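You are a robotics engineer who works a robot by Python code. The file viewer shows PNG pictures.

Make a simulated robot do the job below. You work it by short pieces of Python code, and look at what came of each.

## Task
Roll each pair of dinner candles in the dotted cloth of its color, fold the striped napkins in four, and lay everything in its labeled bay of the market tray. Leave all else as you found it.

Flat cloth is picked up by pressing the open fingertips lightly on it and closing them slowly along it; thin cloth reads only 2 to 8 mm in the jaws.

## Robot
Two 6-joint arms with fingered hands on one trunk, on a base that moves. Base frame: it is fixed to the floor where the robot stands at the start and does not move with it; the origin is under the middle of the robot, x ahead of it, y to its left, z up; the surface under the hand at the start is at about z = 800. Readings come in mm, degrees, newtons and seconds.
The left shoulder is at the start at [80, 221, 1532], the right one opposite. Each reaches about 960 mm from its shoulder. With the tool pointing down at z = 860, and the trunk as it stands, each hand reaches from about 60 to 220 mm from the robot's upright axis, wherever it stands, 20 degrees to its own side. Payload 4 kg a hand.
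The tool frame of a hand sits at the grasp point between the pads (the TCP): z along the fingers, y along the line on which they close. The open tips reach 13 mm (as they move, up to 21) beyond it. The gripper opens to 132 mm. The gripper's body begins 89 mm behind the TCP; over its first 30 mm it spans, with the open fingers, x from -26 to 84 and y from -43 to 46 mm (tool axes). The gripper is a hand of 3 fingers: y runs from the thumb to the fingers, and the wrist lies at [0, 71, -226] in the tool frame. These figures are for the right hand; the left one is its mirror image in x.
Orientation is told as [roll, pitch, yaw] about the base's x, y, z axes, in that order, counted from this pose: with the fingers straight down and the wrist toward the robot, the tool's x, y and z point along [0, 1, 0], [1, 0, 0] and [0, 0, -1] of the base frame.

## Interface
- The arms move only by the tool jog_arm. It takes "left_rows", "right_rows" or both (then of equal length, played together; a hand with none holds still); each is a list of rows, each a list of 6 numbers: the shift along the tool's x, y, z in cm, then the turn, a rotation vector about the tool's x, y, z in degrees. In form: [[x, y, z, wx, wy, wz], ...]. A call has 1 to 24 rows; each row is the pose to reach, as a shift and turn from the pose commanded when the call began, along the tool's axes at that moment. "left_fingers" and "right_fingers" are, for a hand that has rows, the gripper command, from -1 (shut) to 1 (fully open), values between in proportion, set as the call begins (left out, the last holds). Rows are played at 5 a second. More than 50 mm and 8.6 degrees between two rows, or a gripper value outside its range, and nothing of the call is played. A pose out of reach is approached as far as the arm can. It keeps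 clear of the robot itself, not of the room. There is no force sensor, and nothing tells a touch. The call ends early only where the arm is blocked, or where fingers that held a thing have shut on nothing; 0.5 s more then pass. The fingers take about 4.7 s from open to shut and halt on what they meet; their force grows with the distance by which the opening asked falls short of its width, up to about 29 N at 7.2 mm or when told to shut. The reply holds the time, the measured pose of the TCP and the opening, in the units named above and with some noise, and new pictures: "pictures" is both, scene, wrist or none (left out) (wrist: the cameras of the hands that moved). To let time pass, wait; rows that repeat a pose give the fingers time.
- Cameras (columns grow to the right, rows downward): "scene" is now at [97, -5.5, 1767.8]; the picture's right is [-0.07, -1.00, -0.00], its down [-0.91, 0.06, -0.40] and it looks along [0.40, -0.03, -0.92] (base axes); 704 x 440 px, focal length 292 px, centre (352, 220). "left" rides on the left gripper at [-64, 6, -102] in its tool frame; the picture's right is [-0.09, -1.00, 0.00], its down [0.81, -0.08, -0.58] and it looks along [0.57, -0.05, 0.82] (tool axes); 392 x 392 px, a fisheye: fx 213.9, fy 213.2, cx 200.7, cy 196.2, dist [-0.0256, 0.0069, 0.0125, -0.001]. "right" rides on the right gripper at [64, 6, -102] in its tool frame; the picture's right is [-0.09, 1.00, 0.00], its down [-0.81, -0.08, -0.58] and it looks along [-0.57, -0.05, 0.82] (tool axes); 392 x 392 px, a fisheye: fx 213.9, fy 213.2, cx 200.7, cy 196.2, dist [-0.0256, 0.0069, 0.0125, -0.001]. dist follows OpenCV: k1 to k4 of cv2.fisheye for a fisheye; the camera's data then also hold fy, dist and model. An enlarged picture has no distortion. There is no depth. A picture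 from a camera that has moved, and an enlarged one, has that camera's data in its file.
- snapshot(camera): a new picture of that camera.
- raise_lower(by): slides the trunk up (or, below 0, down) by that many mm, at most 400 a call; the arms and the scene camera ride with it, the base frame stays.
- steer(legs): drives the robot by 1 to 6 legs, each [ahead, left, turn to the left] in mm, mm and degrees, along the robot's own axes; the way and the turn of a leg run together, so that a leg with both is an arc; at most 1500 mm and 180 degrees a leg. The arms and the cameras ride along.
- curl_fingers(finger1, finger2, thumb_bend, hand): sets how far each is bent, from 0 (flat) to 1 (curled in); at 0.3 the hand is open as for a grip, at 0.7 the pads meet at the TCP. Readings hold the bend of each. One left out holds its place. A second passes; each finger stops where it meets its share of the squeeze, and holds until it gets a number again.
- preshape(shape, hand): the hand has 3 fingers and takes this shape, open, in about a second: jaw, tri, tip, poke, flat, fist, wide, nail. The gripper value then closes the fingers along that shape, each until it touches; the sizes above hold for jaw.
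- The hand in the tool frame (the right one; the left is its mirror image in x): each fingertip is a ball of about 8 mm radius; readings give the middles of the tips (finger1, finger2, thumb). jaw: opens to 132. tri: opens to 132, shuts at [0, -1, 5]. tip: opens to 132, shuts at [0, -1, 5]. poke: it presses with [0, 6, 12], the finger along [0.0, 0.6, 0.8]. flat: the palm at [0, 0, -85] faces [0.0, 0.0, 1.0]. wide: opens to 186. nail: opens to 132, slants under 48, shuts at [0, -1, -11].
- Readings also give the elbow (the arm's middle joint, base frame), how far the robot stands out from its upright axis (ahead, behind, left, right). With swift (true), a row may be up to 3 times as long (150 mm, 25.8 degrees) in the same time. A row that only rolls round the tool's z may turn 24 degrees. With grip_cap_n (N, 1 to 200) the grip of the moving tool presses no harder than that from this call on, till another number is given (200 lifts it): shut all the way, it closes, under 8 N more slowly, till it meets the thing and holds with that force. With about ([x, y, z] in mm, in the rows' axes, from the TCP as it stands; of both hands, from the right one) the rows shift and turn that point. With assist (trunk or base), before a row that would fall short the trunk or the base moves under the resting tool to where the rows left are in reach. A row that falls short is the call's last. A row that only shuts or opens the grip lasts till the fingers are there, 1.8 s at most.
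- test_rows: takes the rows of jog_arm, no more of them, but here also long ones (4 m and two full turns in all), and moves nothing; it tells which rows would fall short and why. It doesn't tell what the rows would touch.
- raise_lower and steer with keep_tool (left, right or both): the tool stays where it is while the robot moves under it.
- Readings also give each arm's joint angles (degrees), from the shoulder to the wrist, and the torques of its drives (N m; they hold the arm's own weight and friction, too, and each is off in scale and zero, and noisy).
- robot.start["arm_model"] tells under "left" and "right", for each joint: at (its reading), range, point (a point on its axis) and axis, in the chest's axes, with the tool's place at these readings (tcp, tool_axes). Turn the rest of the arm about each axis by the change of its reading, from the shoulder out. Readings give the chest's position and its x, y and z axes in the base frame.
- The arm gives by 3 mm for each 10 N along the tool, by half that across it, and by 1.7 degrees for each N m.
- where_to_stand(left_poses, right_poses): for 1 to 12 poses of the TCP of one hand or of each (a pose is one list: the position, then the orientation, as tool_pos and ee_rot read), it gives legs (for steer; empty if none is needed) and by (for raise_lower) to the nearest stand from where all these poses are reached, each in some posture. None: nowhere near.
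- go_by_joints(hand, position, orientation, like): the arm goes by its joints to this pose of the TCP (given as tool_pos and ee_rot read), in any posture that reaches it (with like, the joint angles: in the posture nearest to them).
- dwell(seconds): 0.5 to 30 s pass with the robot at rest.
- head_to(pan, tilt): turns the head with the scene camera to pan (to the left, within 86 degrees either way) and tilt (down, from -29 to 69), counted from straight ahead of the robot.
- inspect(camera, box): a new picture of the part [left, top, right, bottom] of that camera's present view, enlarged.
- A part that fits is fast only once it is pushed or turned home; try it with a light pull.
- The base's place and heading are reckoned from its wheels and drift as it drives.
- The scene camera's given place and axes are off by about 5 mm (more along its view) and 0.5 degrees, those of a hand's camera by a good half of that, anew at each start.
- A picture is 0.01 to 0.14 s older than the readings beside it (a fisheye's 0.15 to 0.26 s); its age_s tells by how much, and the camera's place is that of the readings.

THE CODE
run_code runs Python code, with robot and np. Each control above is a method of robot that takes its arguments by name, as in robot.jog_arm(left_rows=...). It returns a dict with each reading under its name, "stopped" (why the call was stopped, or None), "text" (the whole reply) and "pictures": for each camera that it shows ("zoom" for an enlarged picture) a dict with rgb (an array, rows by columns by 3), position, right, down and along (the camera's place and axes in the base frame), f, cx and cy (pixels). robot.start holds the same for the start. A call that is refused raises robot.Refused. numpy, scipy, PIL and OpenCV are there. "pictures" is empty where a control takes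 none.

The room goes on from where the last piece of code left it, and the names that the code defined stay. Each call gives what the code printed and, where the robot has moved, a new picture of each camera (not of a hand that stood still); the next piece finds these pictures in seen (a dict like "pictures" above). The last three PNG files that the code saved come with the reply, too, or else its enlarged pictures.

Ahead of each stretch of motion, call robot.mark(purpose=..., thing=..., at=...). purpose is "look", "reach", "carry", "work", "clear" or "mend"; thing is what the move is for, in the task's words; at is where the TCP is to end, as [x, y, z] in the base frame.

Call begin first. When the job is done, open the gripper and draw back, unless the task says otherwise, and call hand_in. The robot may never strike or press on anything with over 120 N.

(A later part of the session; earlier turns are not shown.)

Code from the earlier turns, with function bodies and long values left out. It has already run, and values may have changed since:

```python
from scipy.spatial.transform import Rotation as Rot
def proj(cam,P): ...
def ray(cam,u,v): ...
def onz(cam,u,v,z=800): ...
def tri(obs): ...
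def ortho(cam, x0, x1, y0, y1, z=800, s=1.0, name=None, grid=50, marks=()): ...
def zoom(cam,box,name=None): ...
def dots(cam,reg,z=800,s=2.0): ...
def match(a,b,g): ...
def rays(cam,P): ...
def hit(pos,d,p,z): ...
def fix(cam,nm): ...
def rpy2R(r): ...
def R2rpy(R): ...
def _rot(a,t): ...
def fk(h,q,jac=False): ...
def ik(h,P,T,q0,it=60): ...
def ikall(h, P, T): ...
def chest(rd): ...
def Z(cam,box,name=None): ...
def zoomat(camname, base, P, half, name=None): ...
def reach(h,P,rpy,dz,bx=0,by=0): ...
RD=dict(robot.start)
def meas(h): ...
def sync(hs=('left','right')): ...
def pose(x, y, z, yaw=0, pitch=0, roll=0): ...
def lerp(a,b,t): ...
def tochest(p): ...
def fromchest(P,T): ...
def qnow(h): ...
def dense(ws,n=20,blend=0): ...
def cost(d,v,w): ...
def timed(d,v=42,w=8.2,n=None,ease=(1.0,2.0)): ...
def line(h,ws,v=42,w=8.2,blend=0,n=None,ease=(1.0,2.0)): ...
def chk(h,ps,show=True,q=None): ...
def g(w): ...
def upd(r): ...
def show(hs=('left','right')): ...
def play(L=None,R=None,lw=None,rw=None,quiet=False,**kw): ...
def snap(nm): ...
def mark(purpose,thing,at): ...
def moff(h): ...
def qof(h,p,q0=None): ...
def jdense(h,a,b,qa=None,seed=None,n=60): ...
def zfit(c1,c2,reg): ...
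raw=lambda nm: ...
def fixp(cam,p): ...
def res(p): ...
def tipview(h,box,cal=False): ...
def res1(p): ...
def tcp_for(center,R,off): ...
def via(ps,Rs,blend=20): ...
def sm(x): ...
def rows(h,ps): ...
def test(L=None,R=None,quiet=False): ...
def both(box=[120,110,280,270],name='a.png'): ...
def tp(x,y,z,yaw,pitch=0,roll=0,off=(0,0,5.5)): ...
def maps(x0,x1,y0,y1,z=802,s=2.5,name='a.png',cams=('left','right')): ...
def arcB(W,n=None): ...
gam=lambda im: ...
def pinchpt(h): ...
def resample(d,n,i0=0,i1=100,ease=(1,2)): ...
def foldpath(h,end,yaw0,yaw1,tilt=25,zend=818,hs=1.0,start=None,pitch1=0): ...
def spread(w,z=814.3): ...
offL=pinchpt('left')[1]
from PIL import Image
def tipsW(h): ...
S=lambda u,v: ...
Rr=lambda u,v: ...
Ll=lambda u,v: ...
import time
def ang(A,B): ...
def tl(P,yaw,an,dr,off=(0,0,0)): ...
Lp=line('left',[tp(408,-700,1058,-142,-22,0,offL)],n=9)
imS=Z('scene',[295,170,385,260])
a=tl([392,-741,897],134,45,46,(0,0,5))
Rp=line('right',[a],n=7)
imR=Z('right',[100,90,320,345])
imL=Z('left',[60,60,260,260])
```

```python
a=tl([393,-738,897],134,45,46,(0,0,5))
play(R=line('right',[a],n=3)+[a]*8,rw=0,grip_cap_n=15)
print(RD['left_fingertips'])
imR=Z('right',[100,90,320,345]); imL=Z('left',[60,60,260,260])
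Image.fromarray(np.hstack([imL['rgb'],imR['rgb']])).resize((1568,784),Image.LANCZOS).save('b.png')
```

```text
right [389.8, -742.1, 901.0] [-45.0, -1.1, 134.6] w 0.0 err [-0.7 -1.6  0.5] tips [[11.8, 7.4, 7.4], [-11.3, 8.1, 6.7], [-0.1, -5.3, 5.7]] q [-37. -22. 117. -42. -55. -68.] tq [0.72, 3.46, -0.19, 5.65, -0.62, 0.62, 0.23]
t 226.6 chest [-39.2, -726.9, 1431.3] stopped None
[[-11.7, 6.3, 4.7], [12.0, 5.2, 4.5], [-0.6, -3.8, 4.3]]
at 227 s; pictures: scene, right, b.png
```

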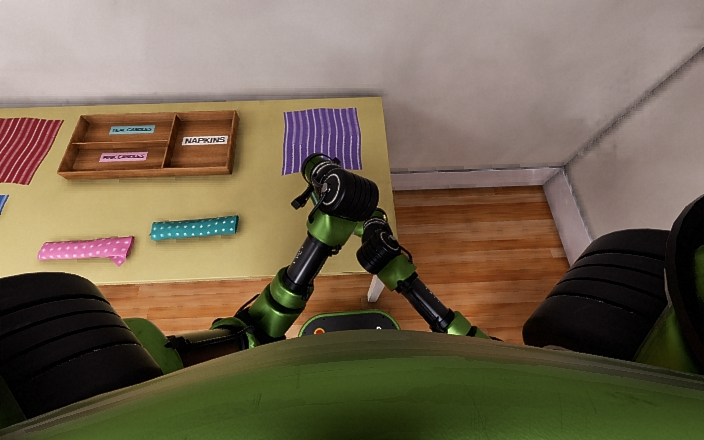

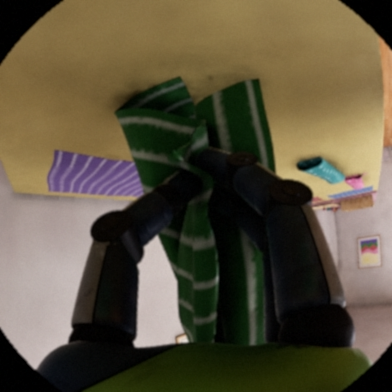

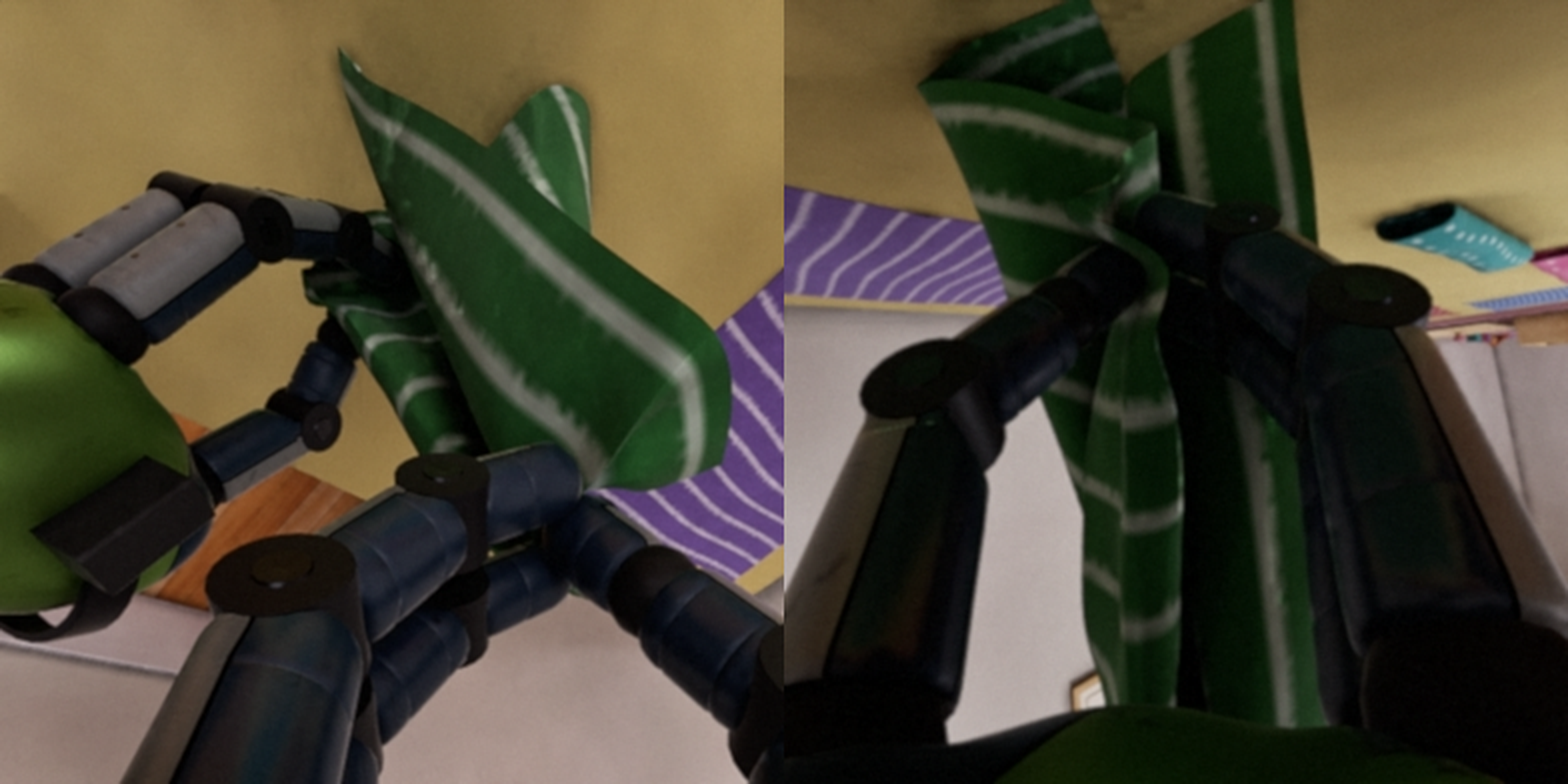

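```python
offR=np.array([0,1.2,6.0]); offL=np.array([0,1.0,4.5])
Lp=line('left',[tp(440,-590,1072,-183,-22,0,offL)],n=14)
Rp=line('right',[tl([415,-775,975],155,33,30,offR),tp(440,-768,1072,176,-22,0,offR)],n=14,blend=30)
print([round(np.linalg.norm((a[0]+a[1]@offL)-(b[0]+b[1]@offR))) for a,b in zip(Lp,Rp)])
chk('left',Lp); chk('right',Rp); test(L=Lp,R=Rp)
mark('mend','green napkin',Rp[-1][0])
play(L=Lp,R=Rp)
time.sleep(1)
imS=Z('scene',[260,140,400,280],'a.png'); a=snap('left'); b=snap('right')
Image.fromarray(np.hstack([a['rgb'],b['rgb']])).resize((1568,784),Image.LANCZOS).save('b.png')
```

```text
[163, 156, 152, 150, 150, 151, 152, 154, 157, 160, 165, 171, 176, 178]
left 14 rows; ik err 0.2 qmin [ -45.   -8.  130.  -55.  -98. -169.] qmax [ -17.    1.  141.  -14.  -73. -119.] zmin 1063
right 14 rows; ik err 0.2 qmin [ -37.  -22.  118.  -42.  -80. -150.] qmax [-35.  -0. 133. -34. -56. -72.] zmin 907
every row is in reach
left fingertips at the last pose, as now bent (base frame): [[436.0, -580.0, 1070.0], [436.0, -604.0, 1070.0], [444.0, -592.0, 1075.0]]
right fingertips at the last pose, as now bent (base frame): [[434.0, -781.0, 1069.0], [434.0, -757.0, 1070.0], [446.0, -770.0, 1075.0]]
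left [438.9, -591.9, 1076.7] [-1.1, 22.1, 176.9] w 0.0 err [-0.3 -1.8  0.2] tips [[-11.7, 4.8, 4.9], [12.0, 6.0, 5.2], [-0.6, -3.8, 4.3]] q [ -18.   -8.  141.  -15.  -72. -169.] tq [1.25, 6.15, 1.05, 5.97, -0.08, 0.75, -0.06]
right [437.4, -769.1, 1078.5] [-1.7, 21.7, 175.8] w 0.0 err [-1.5 -1.   0.5] tips [[11.4, 5.0, 5.9], [-11.9, 7.4, 6.0], [-0.1, -5.3, 5.7]] q [ -37.   -1.  134.  -34.  -80. -150.] tq [0.79, 9.23, -0.28, 4.87, -0.55, 0.93, 0.11]
t 230.4 chest [-38.8, -726.0, 1431.3] stopped None
at 231 s; pictures: scene, right, left, a.png, b.png
```

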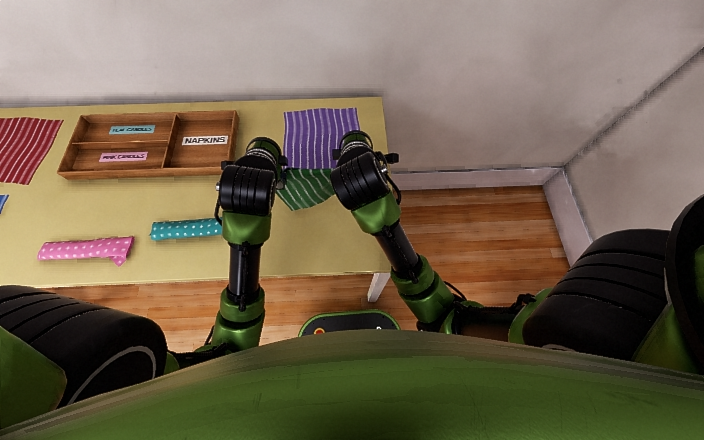

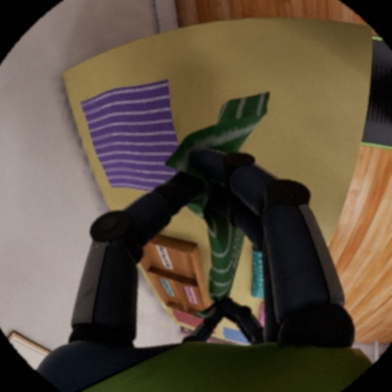

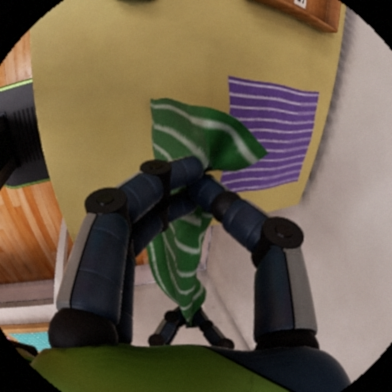

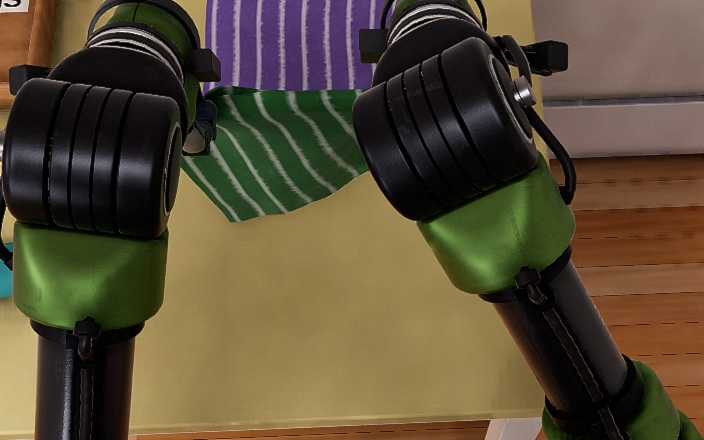

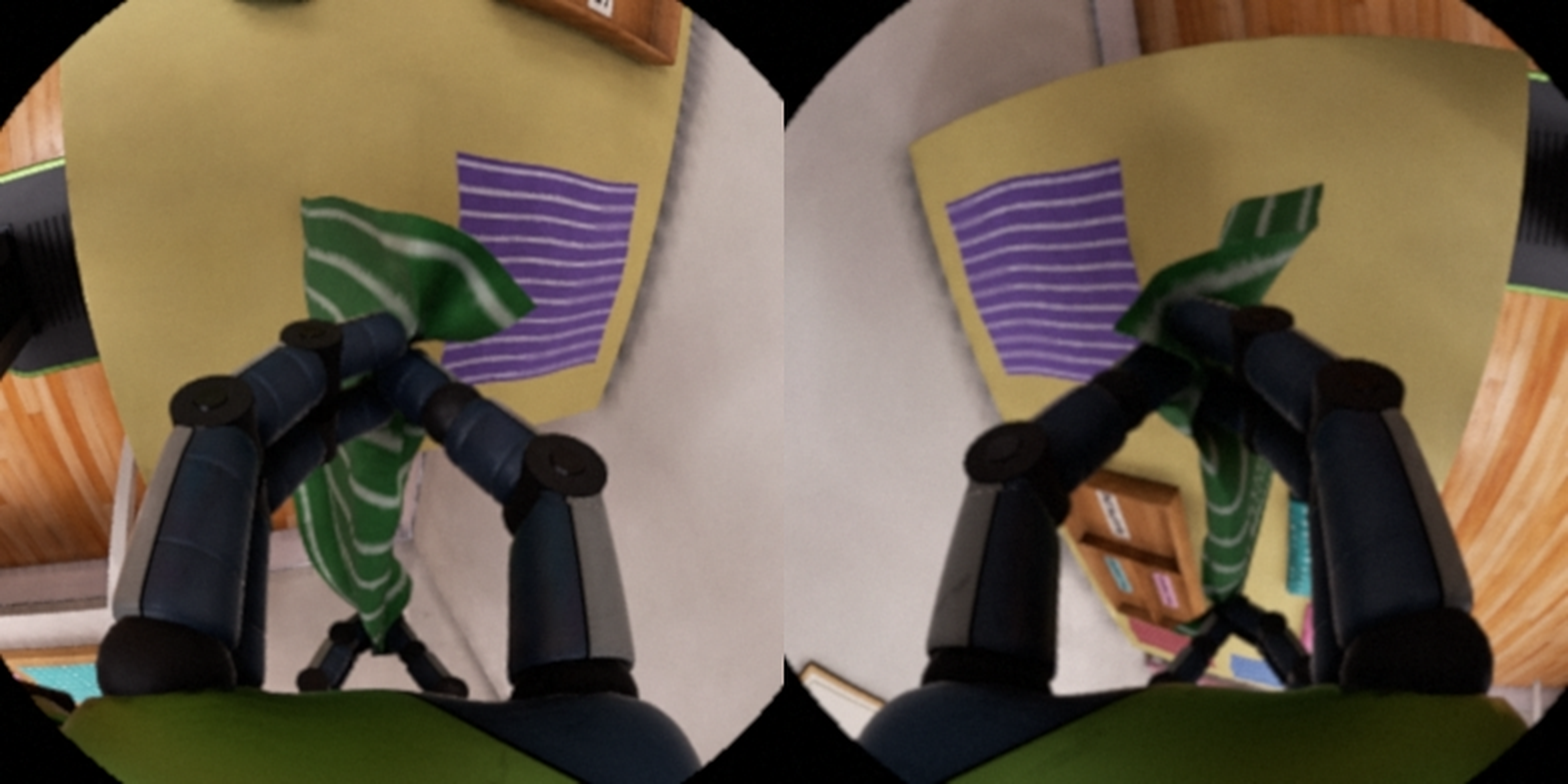

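```python
imL=Z('left',[125,80,285,240]); imR=Z('right',[140,70,300,230]); imS=Z('scene',[265,155,345,215])
Image.fromarray(np.hstack([imL['rgb'],imR['rgb']])).resize((1568,784),Image.LANCZOS).save('b.png')
imL2=Z('left',[125,200,245,345]); imR2=Z('right',[160,190,290,340])
Image.fromarray(np.hstack([imL2['rgb'],imR2['rgb']])).resize((1568,784),Image.LANCZOS).save('c.png')
Image.fromarray(imS['rgb']).resize((1408,880),Image.LANCZOS).save('a.png')
```

```text
at 231 s; pictures: b.png, c.png, a.png
```

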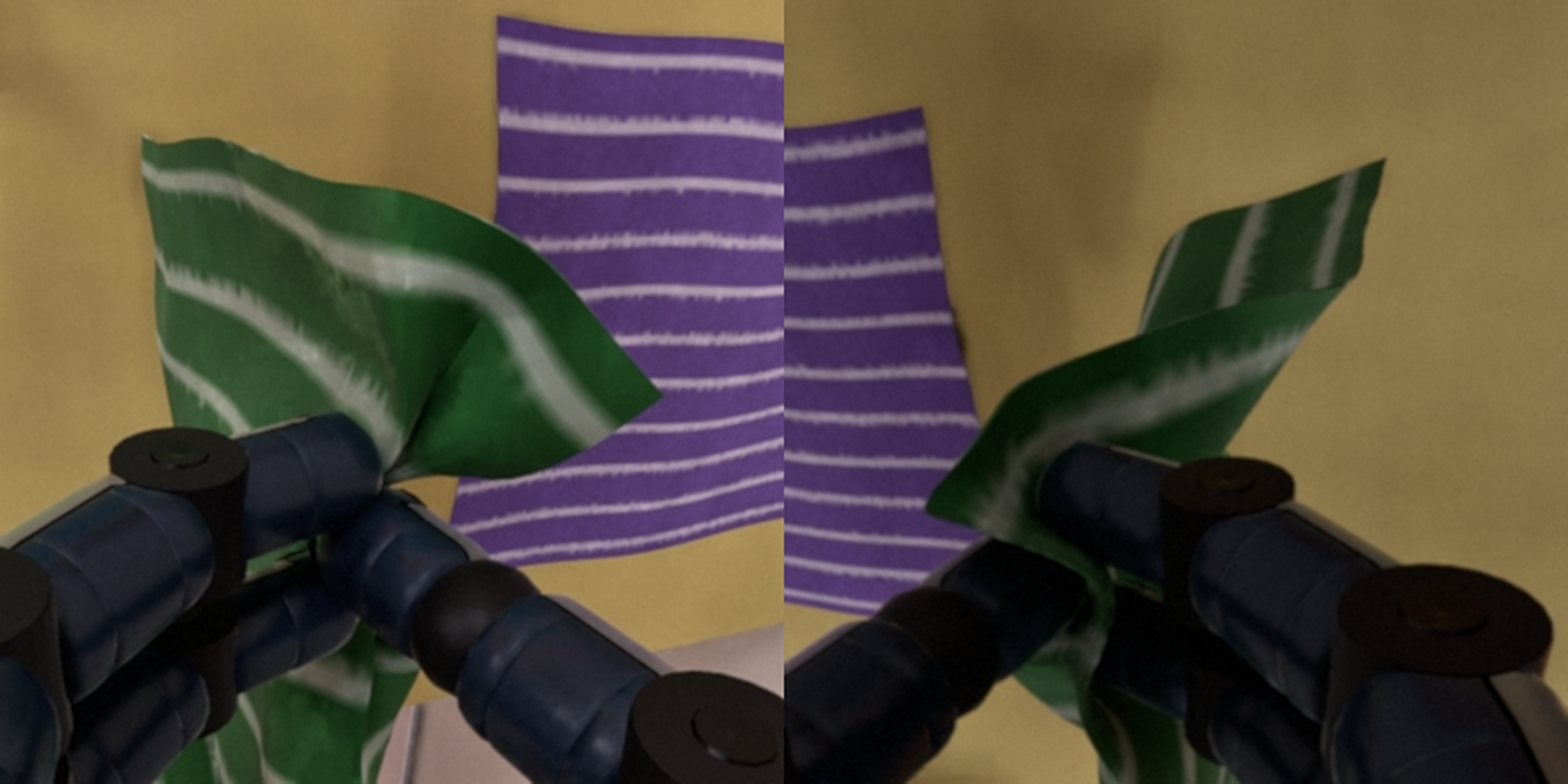

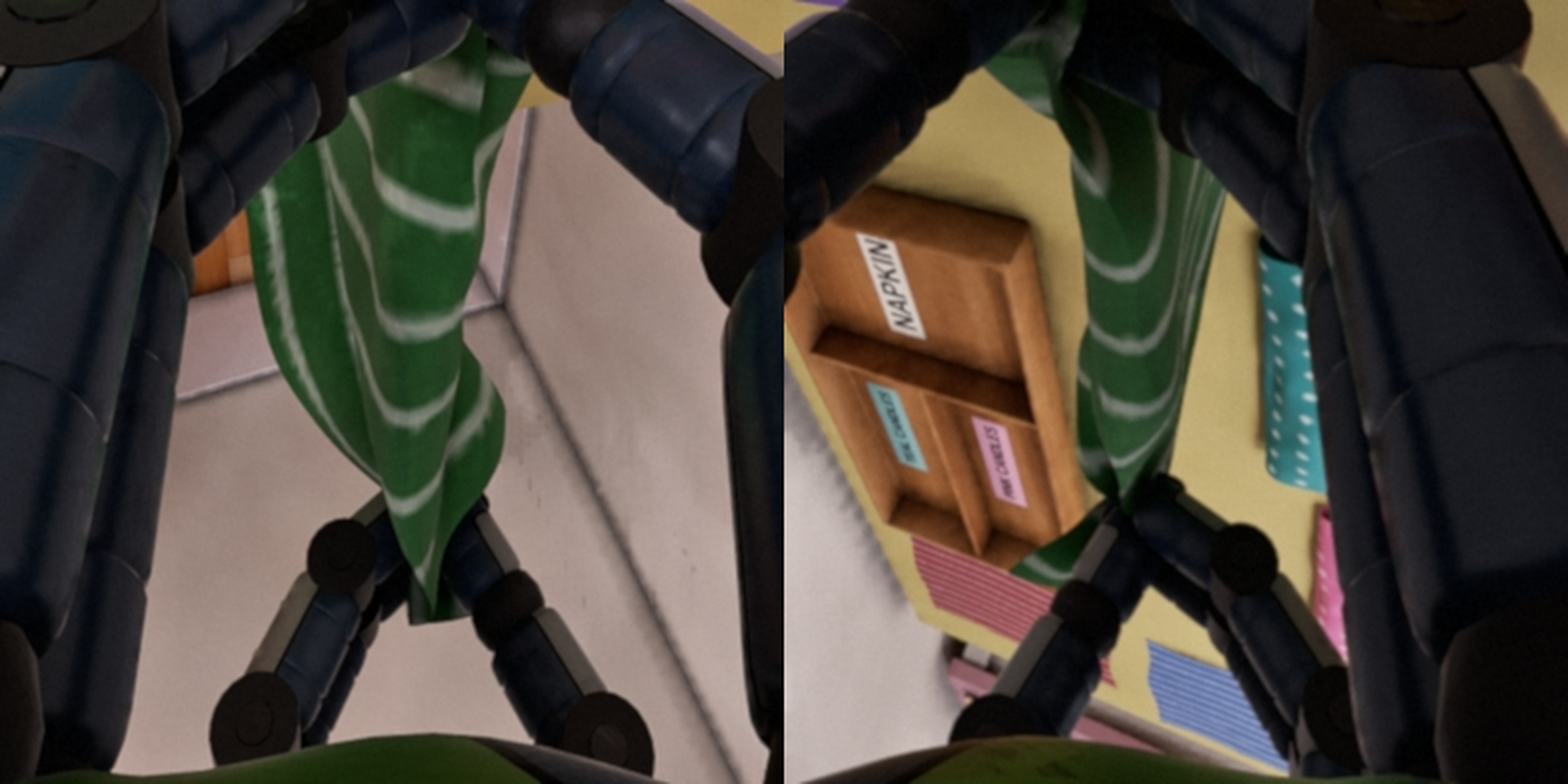

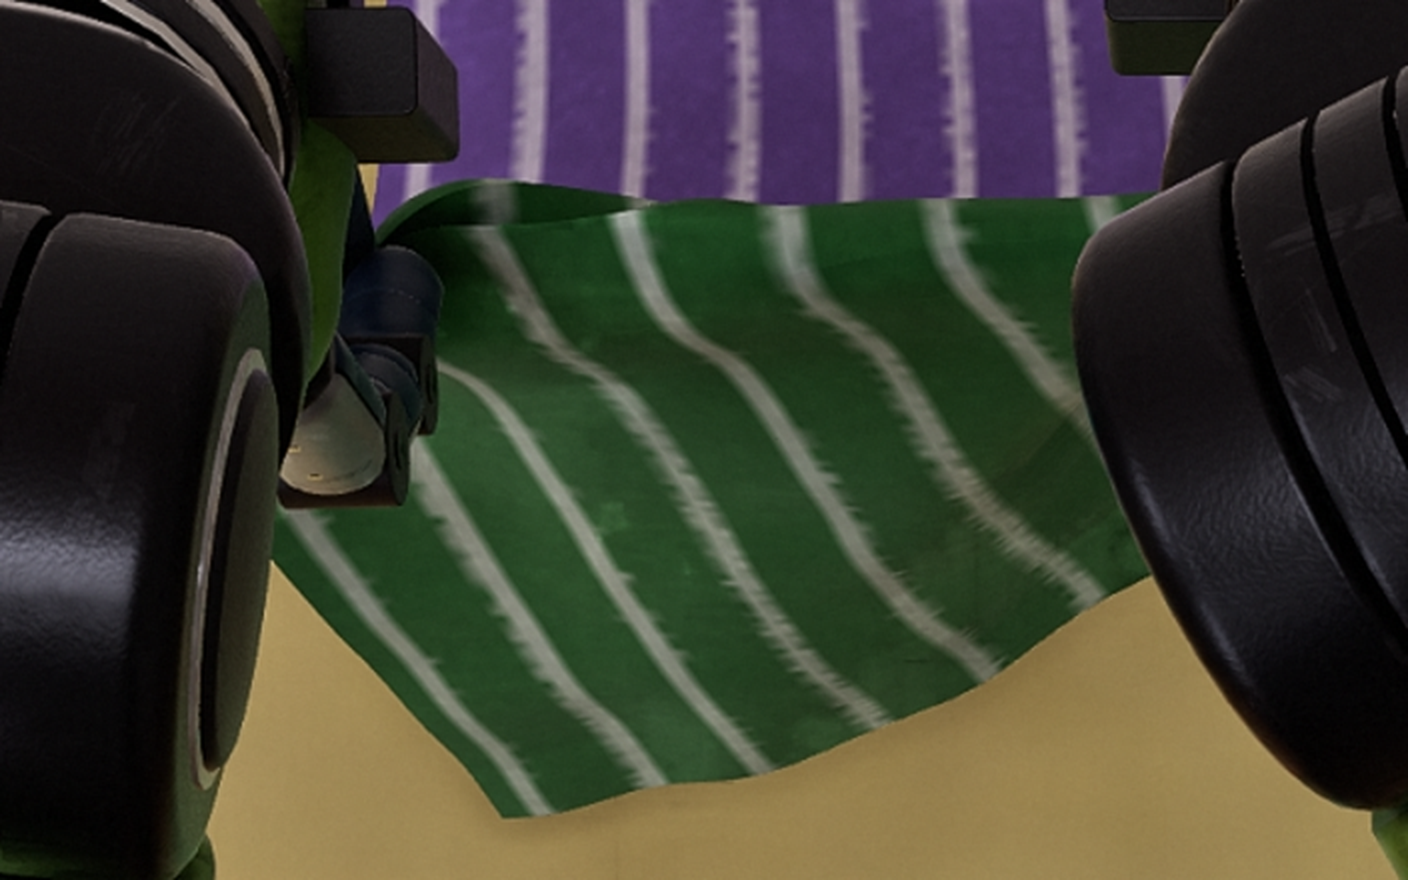

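```python
print('NL',tri([(imS,502/2,817/2),(imL,143/2,135/2)]))
for z in (830,850,870,890,910): print(z,'NR',onz(imR,(1386-784)/2,158/2,z).round(), np.linalg.norm(onz(imR,(1386-784)/2,158/2,z)-np.array([440,-768,1072])).round())
print('FL corner',tri([(imL,662/2,397/2),(imR2,(1010-784)/2,572/2)]))
```

```text
NL (array([ 459.3 , -577.24,  825.27]), [0.625869645665027, 0.6258696456649425])
830 NR [ 420. -783.  830.] 243.0
850 NR [ 418. -785.  850.] 224.0
870 NR [ 416. -788.  870.] 204.0
890 NR [ 415. -791.  890.] 185.0
910 NR [ 413. -794.  910.] 166.0
FL corner (array([ 480.1 , -569.85, 1084.3 ]), [0.07023883896928082, 0.07023883896984882])
at 231 s; pictures: none, as the robot has not moved
```

```python
Lw=[tp(535,-590,1066,-178,-22,0,offL),tp(430,-590,950,-180,-15,0,offL),tp(345,-590,925,-182,-10,0,offL)]
Rw=[tp(535,-776,1030,178,-22,0,offR),tp(430,-776,914,178,-15,0,offR),tp(345,-776,889,178,-10,0,offR)]
Lp=line('left',Lw[:1],n=6); Rp=line('right',Rw[:1],n=6)
Lp+=timed(dense(Lw,blend=40),n=14); Rp+=timed(dense(Rw,blend=40),n=14)
chk('left',Lp); chk('right',Rp); test(L=Lp,R=Rp,quiet=True)
print([round(np.linalg.norm((a[0]+a[1]@offL)-(b[0]+b[1]@offR))) for a,b in zip(Lp,Rp)])
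```

```text
left 20 rows; ik err 0.3 qmin [ -22.  -25.  126.  -18.  -73. -169.] qmax [ -14.    5.  140.  -14.  -61. -157.] zmin 930
right 20 rows; ik err 0.1 qmin [ -42.  -18.  117.  -34.  -78. -154.] qmax [ -27.    7.  132.  -27.  -63. -134.] zmin 895
[179, 181, 184, 186, 189, 189, 189, 189, 189, 189, 189, 189, 189, 189, 189, 189, 189, 189, 189, 189]
at 231 s; pictures: scene
```

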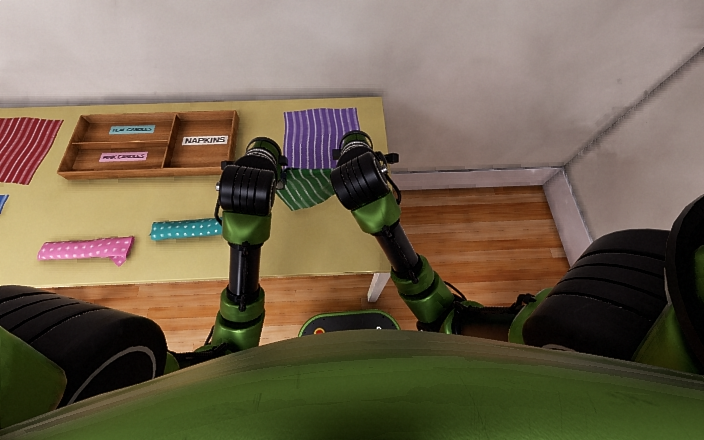

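```python
mark('work','green napkin',Lp[-1][0])
play(L=Lp,R=Rp)
maps(280,580,-860,-500,z=803,s=2.2,name='a.png')
imS=Z('scene',[260,160,400,280],'b.png')
```

```text
left [344.9, -591.1, 930.6] [-0.5, 10.0, 178.0] w 0.0 err [-0.3 -1.1  1. ] tips [[-12.1, 3.9, 5.0], [11.9, 5.2, 5.4], [-0.6, -3.8, 4.3]] q [ -23.  -26.  133.  -19.  -60. -157.] tq [0.34, 1.44, 1.62, 6.69, -0.32, 0.52, -0.01]
right [343.8, -777.6, 895.8] [-0.6, 9.9, 177.8] w 0.0 err [-1.3 -1.6  0.7] tips [[11.4, 5.0, 5.9], [-11.9, 7.4, 6.0], [-0.1, -5.3, 5.7]] q [ -42.  -18.  122.  -34.  -66. -133.] tq [1.18, 4.16, -0.22, 5.7, -0.67, 0.23, -0.05]
t 235.6 chest [-39.7, -726.1, 1431.3] stopped None
at 236 s; pictures: scene, right, left, a.png, b.png
```

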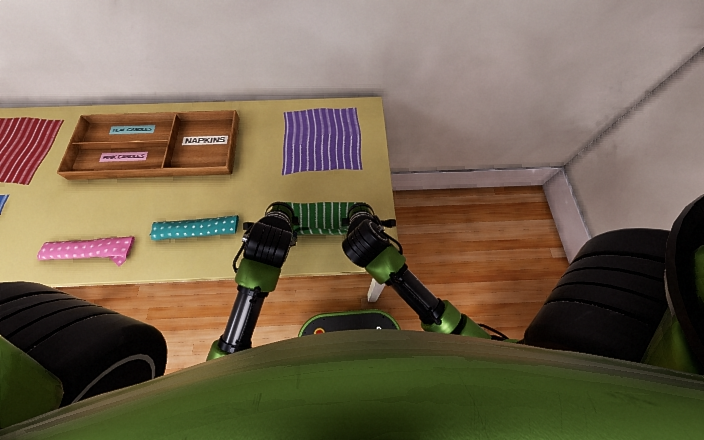

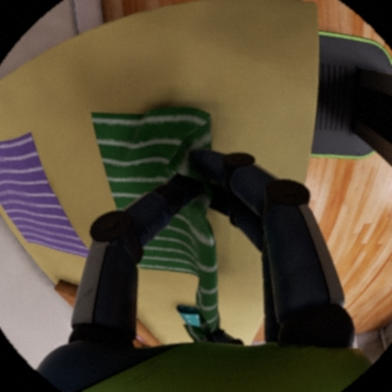

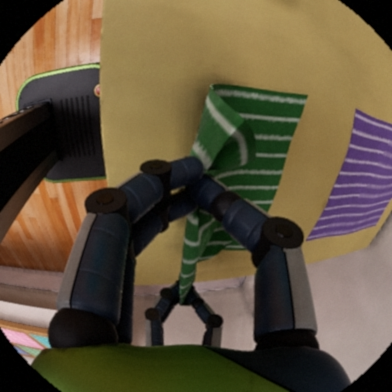

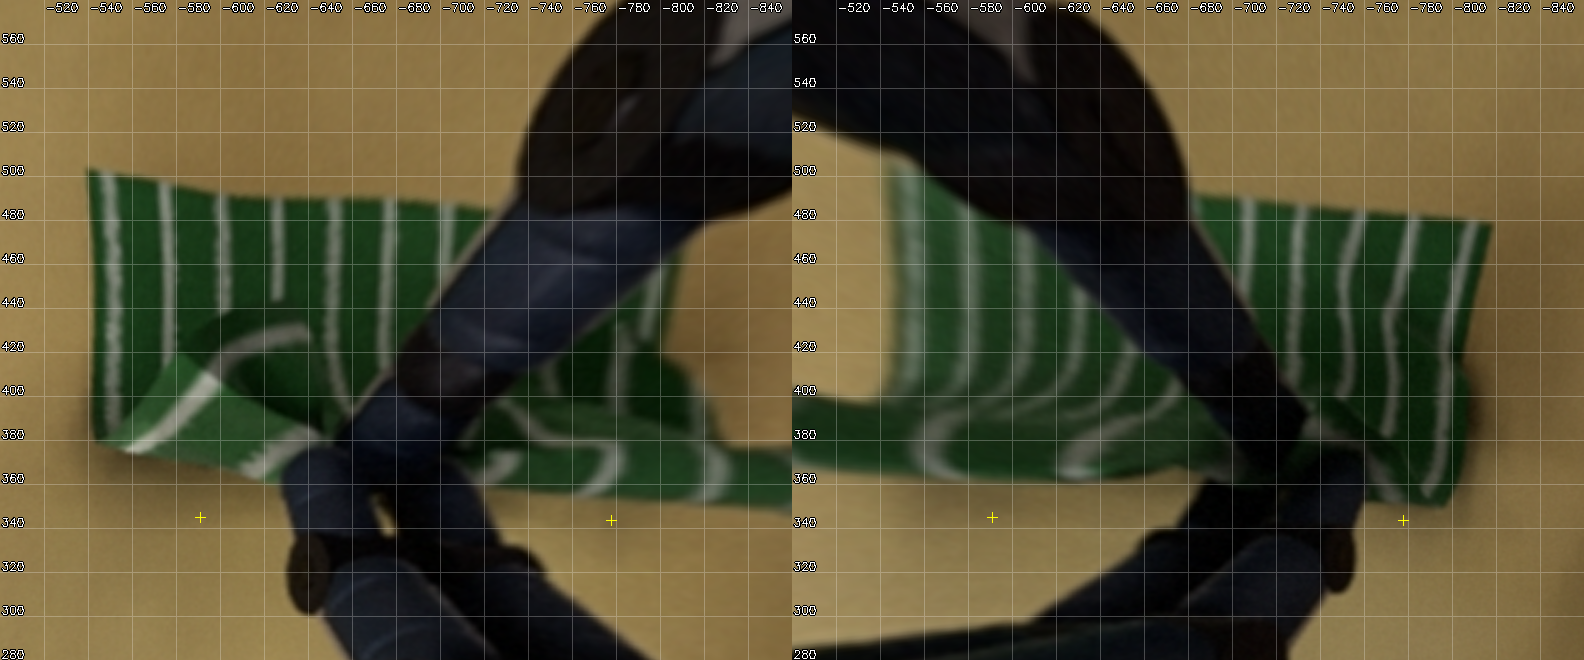

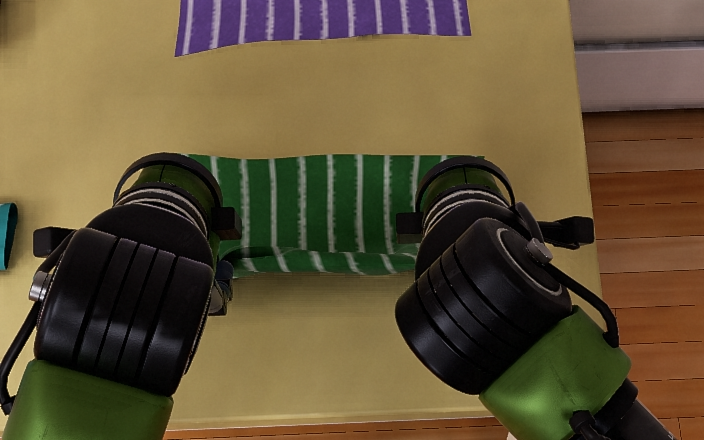

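```python
Lw=[tp(395,-590,912,-180,-10,0,offL),tp(445,-589,878,-179,-8,0,offL),tp(478,-587,832,-178,-6,0,offL)]
Rw=[tp(378,-776,881,178,-8,0,offR),tp(407,-776,862,178,-4,0,offR),tp(424,-776,838,178,0,0,offR)]
Lp=line('left',Lw,n=10,blend=25); Rp=line('right',Rw,n=10,blend=15)
chk('left',Lp); chk('right',Rp)
print([round(np.linalg.norm((a[0]+a[1]@offL)-(b[0]+b[1]@offR))) for a,b in zip(Lp,Rp)])
mark('work','green napkin',Lp[-1][0])
play(L=Lp,R=Rp)
maps(300,560,-860,-500,z=808,s=2.2,name='a.png')
both([90,60,310,280],'b.png')
imS=Z('scene',[260,160,400,280],'c.png')
```

```text
left 10 rows; ik err 0.3 qmin [ -21.  -24.  101.  -18.  -61. -161.] qmax [ -13.   -4.  131.  -14.  -52. -158.] zmin 837
right 10 rows; ik err 0.2 qmin [ -41.  -17.  102.  -33.  -67. -146.] qmax [ -29.   -3.  120.  -21.  -65. -135.] zmin 844
[189, 189, 189, 190, 191, 192, 193, 195, 196, 197]
left [478.5, -589.1, 836.8] [0.1, 5.8, -178.1] w 0.0 err [-0.  -2.1  0.2] tips [[-12.1, 3.9, 5.0], [12.1, 5.3, 5.1], [-0.6, -3.8, 4.3]] q [ -14.   -4.  101.  -14.  -52. -160.] tq [2.16, 8.37, 1.04, 6.7, -1.51, 0.66, -0.49]
right [425.5, -775.3, 844.7] [-0.4, 0.1, 177.9] w 0.0 err [0.3 0.7 0.7] tips [[11.4, 5.0, 5.9], [-11.9, 7.4, 6.0], [-0.1, -5.3, 5.7]] q [ -29.   -3.  102.  -21.  -64. -146.] tq [2.26, 7.65, -0.23, 4.93, -1.48, -0.72, -0.54]
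t 238.4 chest [-38.5, -726.1, 1431.3] stopped None
at 238 s; pictures: scene, right, left, a.png, b.png, c.png
```

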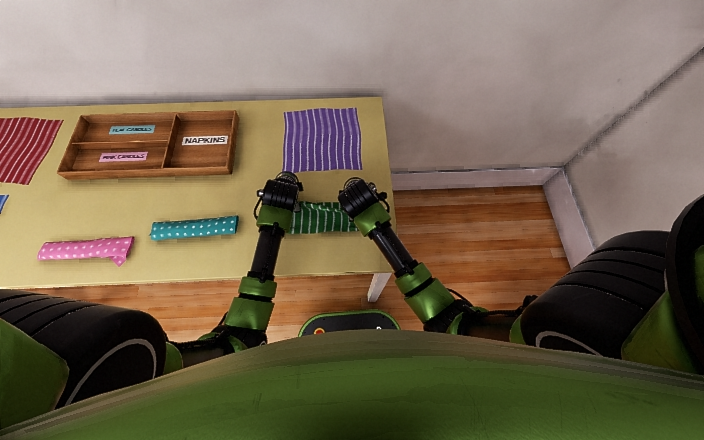

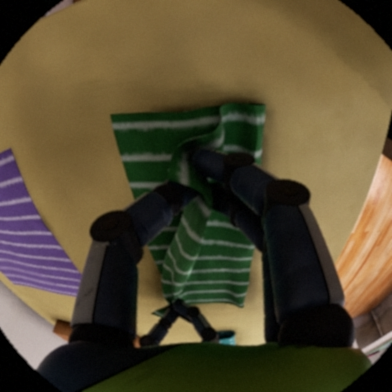

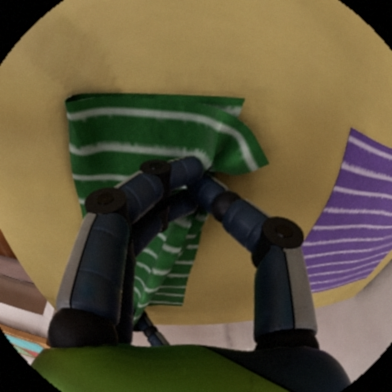

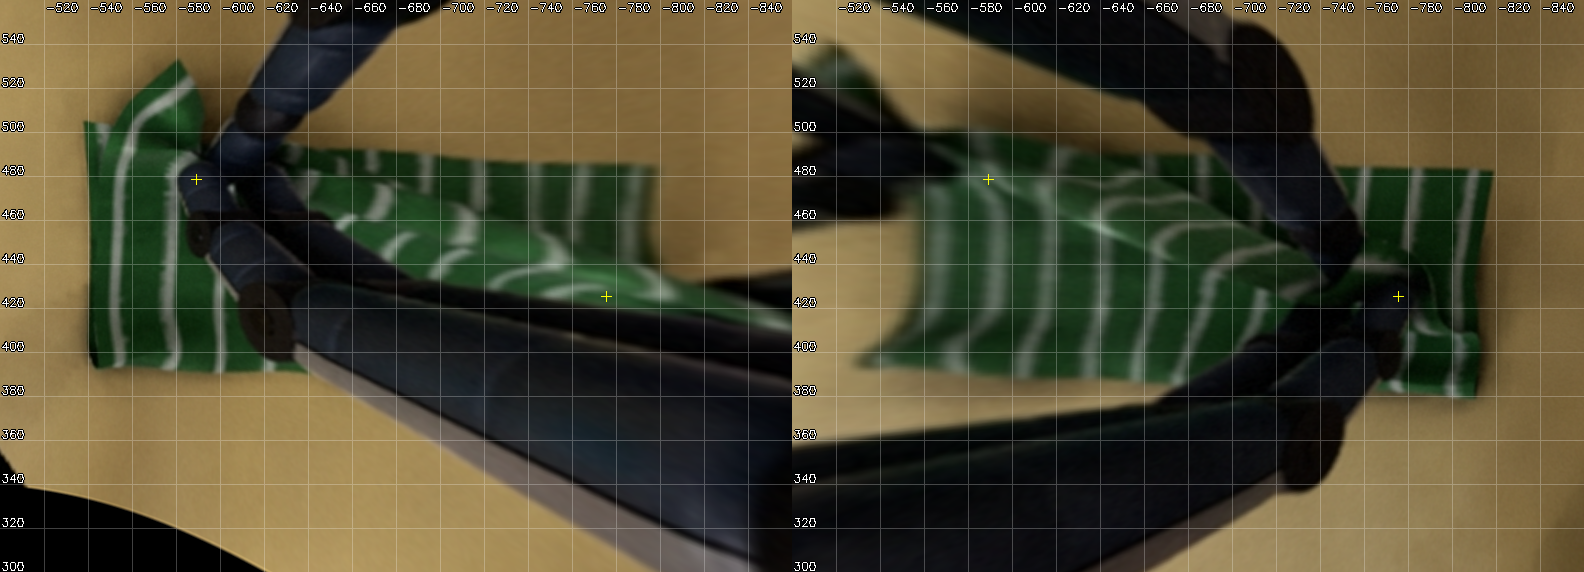

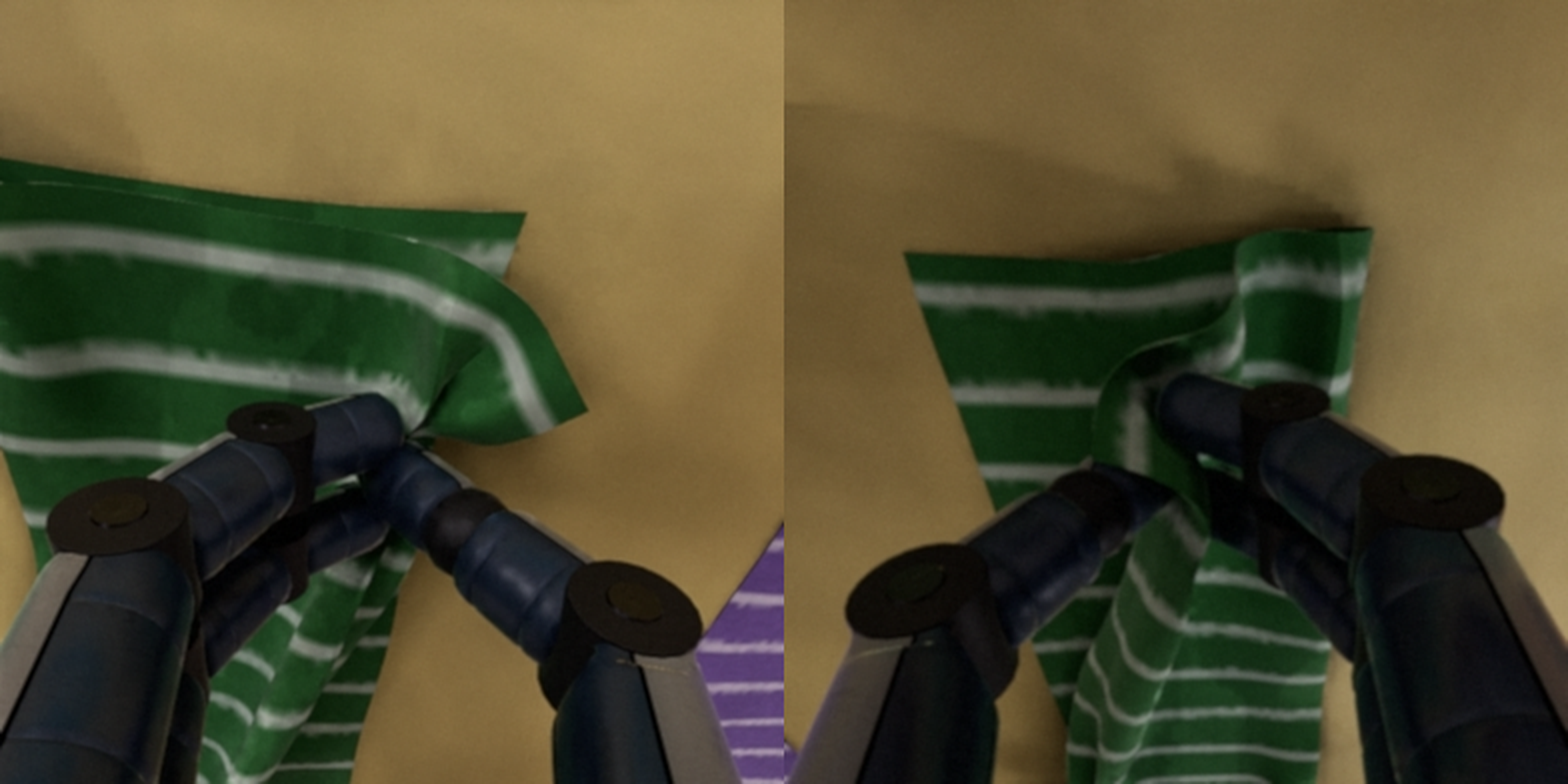

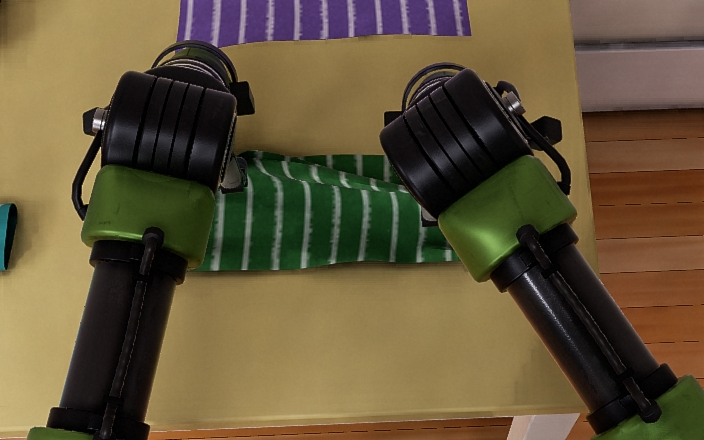

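```python
Lp=line('left',[tp(459,-589,828,-178,-4,0,offL)],n=4); Rp=line('right',[tp(399,-775,832,178,0,0,offR)],n=4)
mark('work','green napkin',Lp[-1][0])
play(L=Lp,R=Rp,quiet=True)
maps(300,560,-860,-500,z=808,s=2.2,name='a.png')
both([90,60,310,280],'b.png')
```

```text
at 240 s; pictures: scene, right, left, a.png, b.png
```

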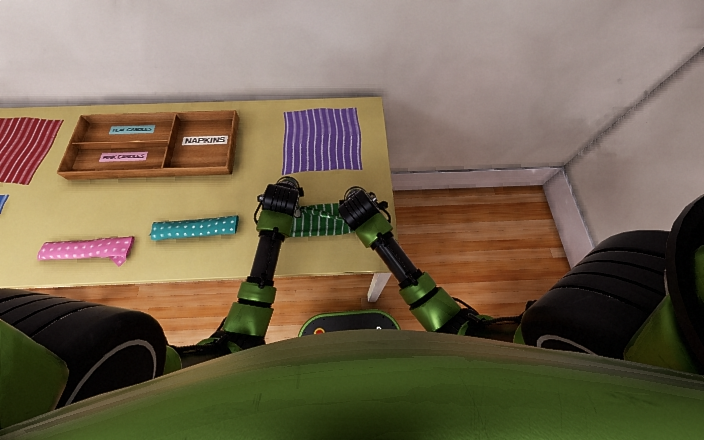

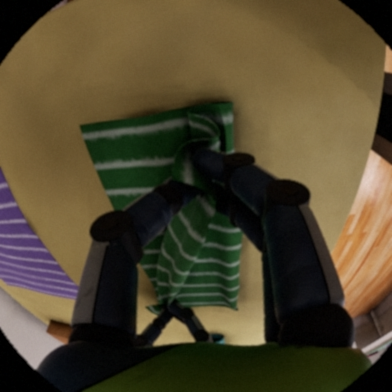

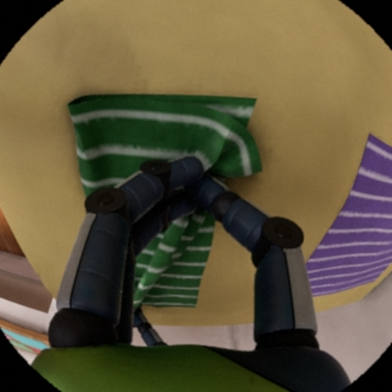

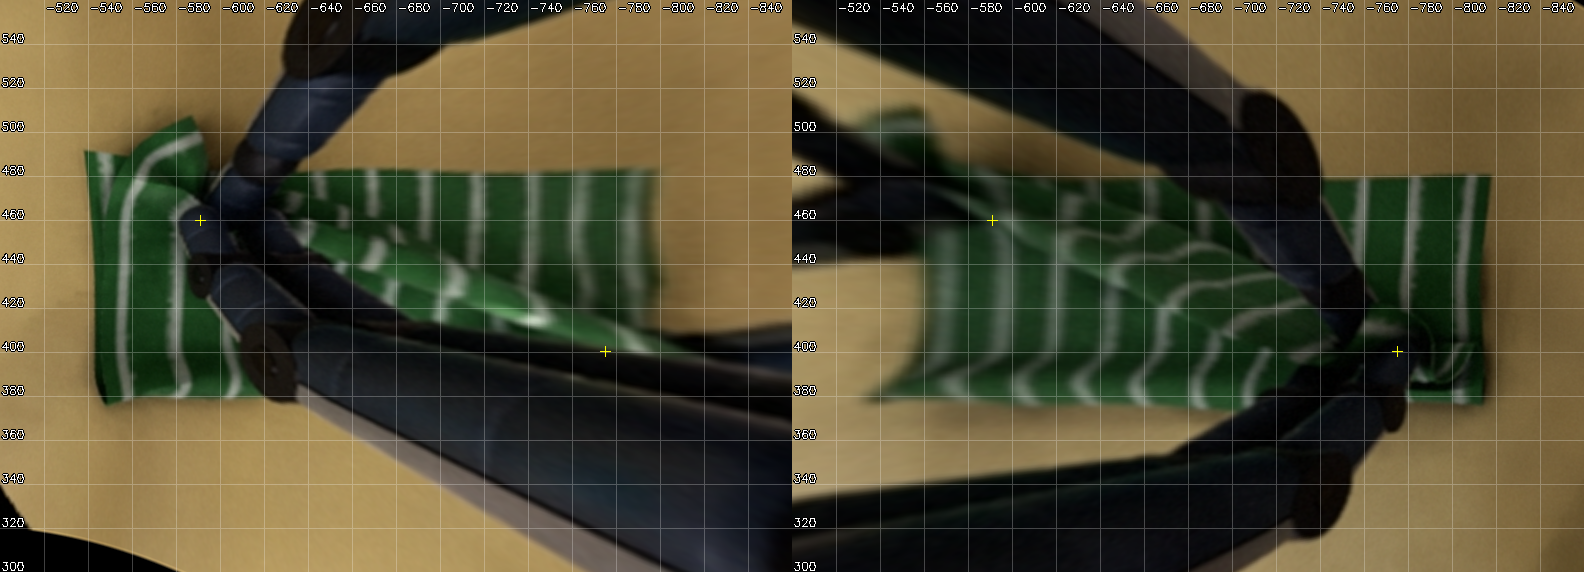

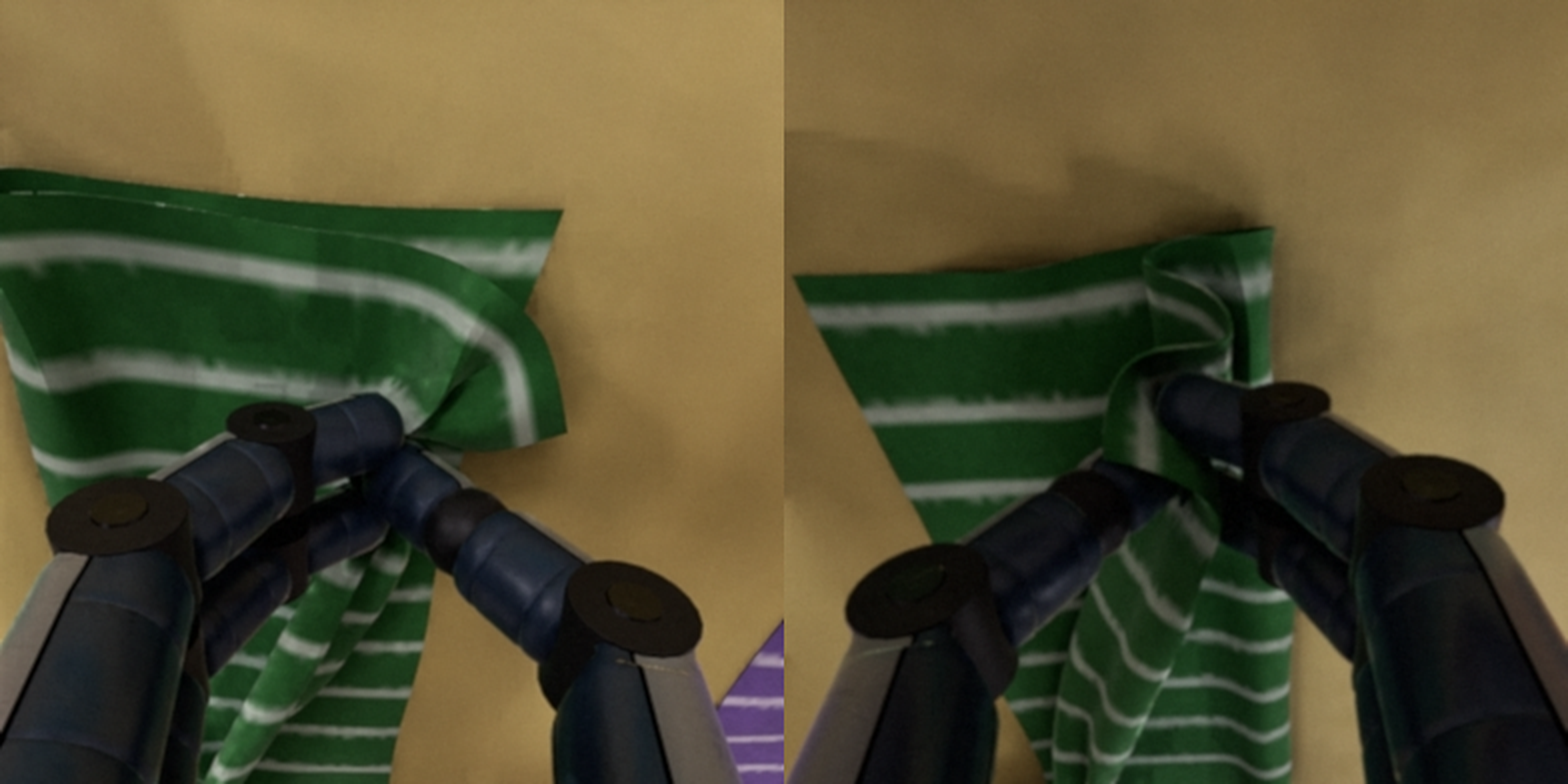

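```python
imL=Z('left',[175,90,275,200]); imR2=Z('right',[140,270,215,345]); 
Image.fromarray(np.hstack([imL['rgb'],imR2['rgb']])).resize((1568,784),Image.LANCZOS).save('a.png')
imR=Z('right',[150,90,260,230]); imL2=Z('left',[115,230,225,345]); 
Image.fromarray(np.hstack([imL2['rgb'],imR['rgb']])).resize((1568,784),Image.LANCZOS).save('b.png')
imS=Z('scene',[280,190,370,250]); Image.fromarray(imS['rgb']).resize((1408,880),Image.LANCZOS).save('c.png')
show()
```

```text
left [460.0, -591.1, 832.9] [0.3, 4.1, -178.1] w 0.0 err [ 0.3 -2.1  0.3] tips [[-12.1, 3.9, 5.0], [12.1, 5.3, 5.1], [-0.6, -3.8, 4.3]] q [ -14.   -6.  102.  -14.  -54. -160.] tq [2.3, 7.64, 1.25, 6.72, -1.45, 0.64, -0.47]
right [400.3, -774.8, 838.7] [-0.3, 0.1, 177.9] w 0.0 err [0.1 0.2 0.7] tips [[11.4, 5.0, 5.9], [-11.9, 7.4, 6.0], [-0.1, -5.3, 5.7]] q [ -32.   -7.  105.  -23.  -64. -143.] tq [1.53, 6.01, -0.35, 5.28, -1.44, -0.89, -0.44]
t 239.6 chest [-38.7, -726.1, 1431.3] stopped None
at 240 s; pictures: a.png, b.png, c.png
```

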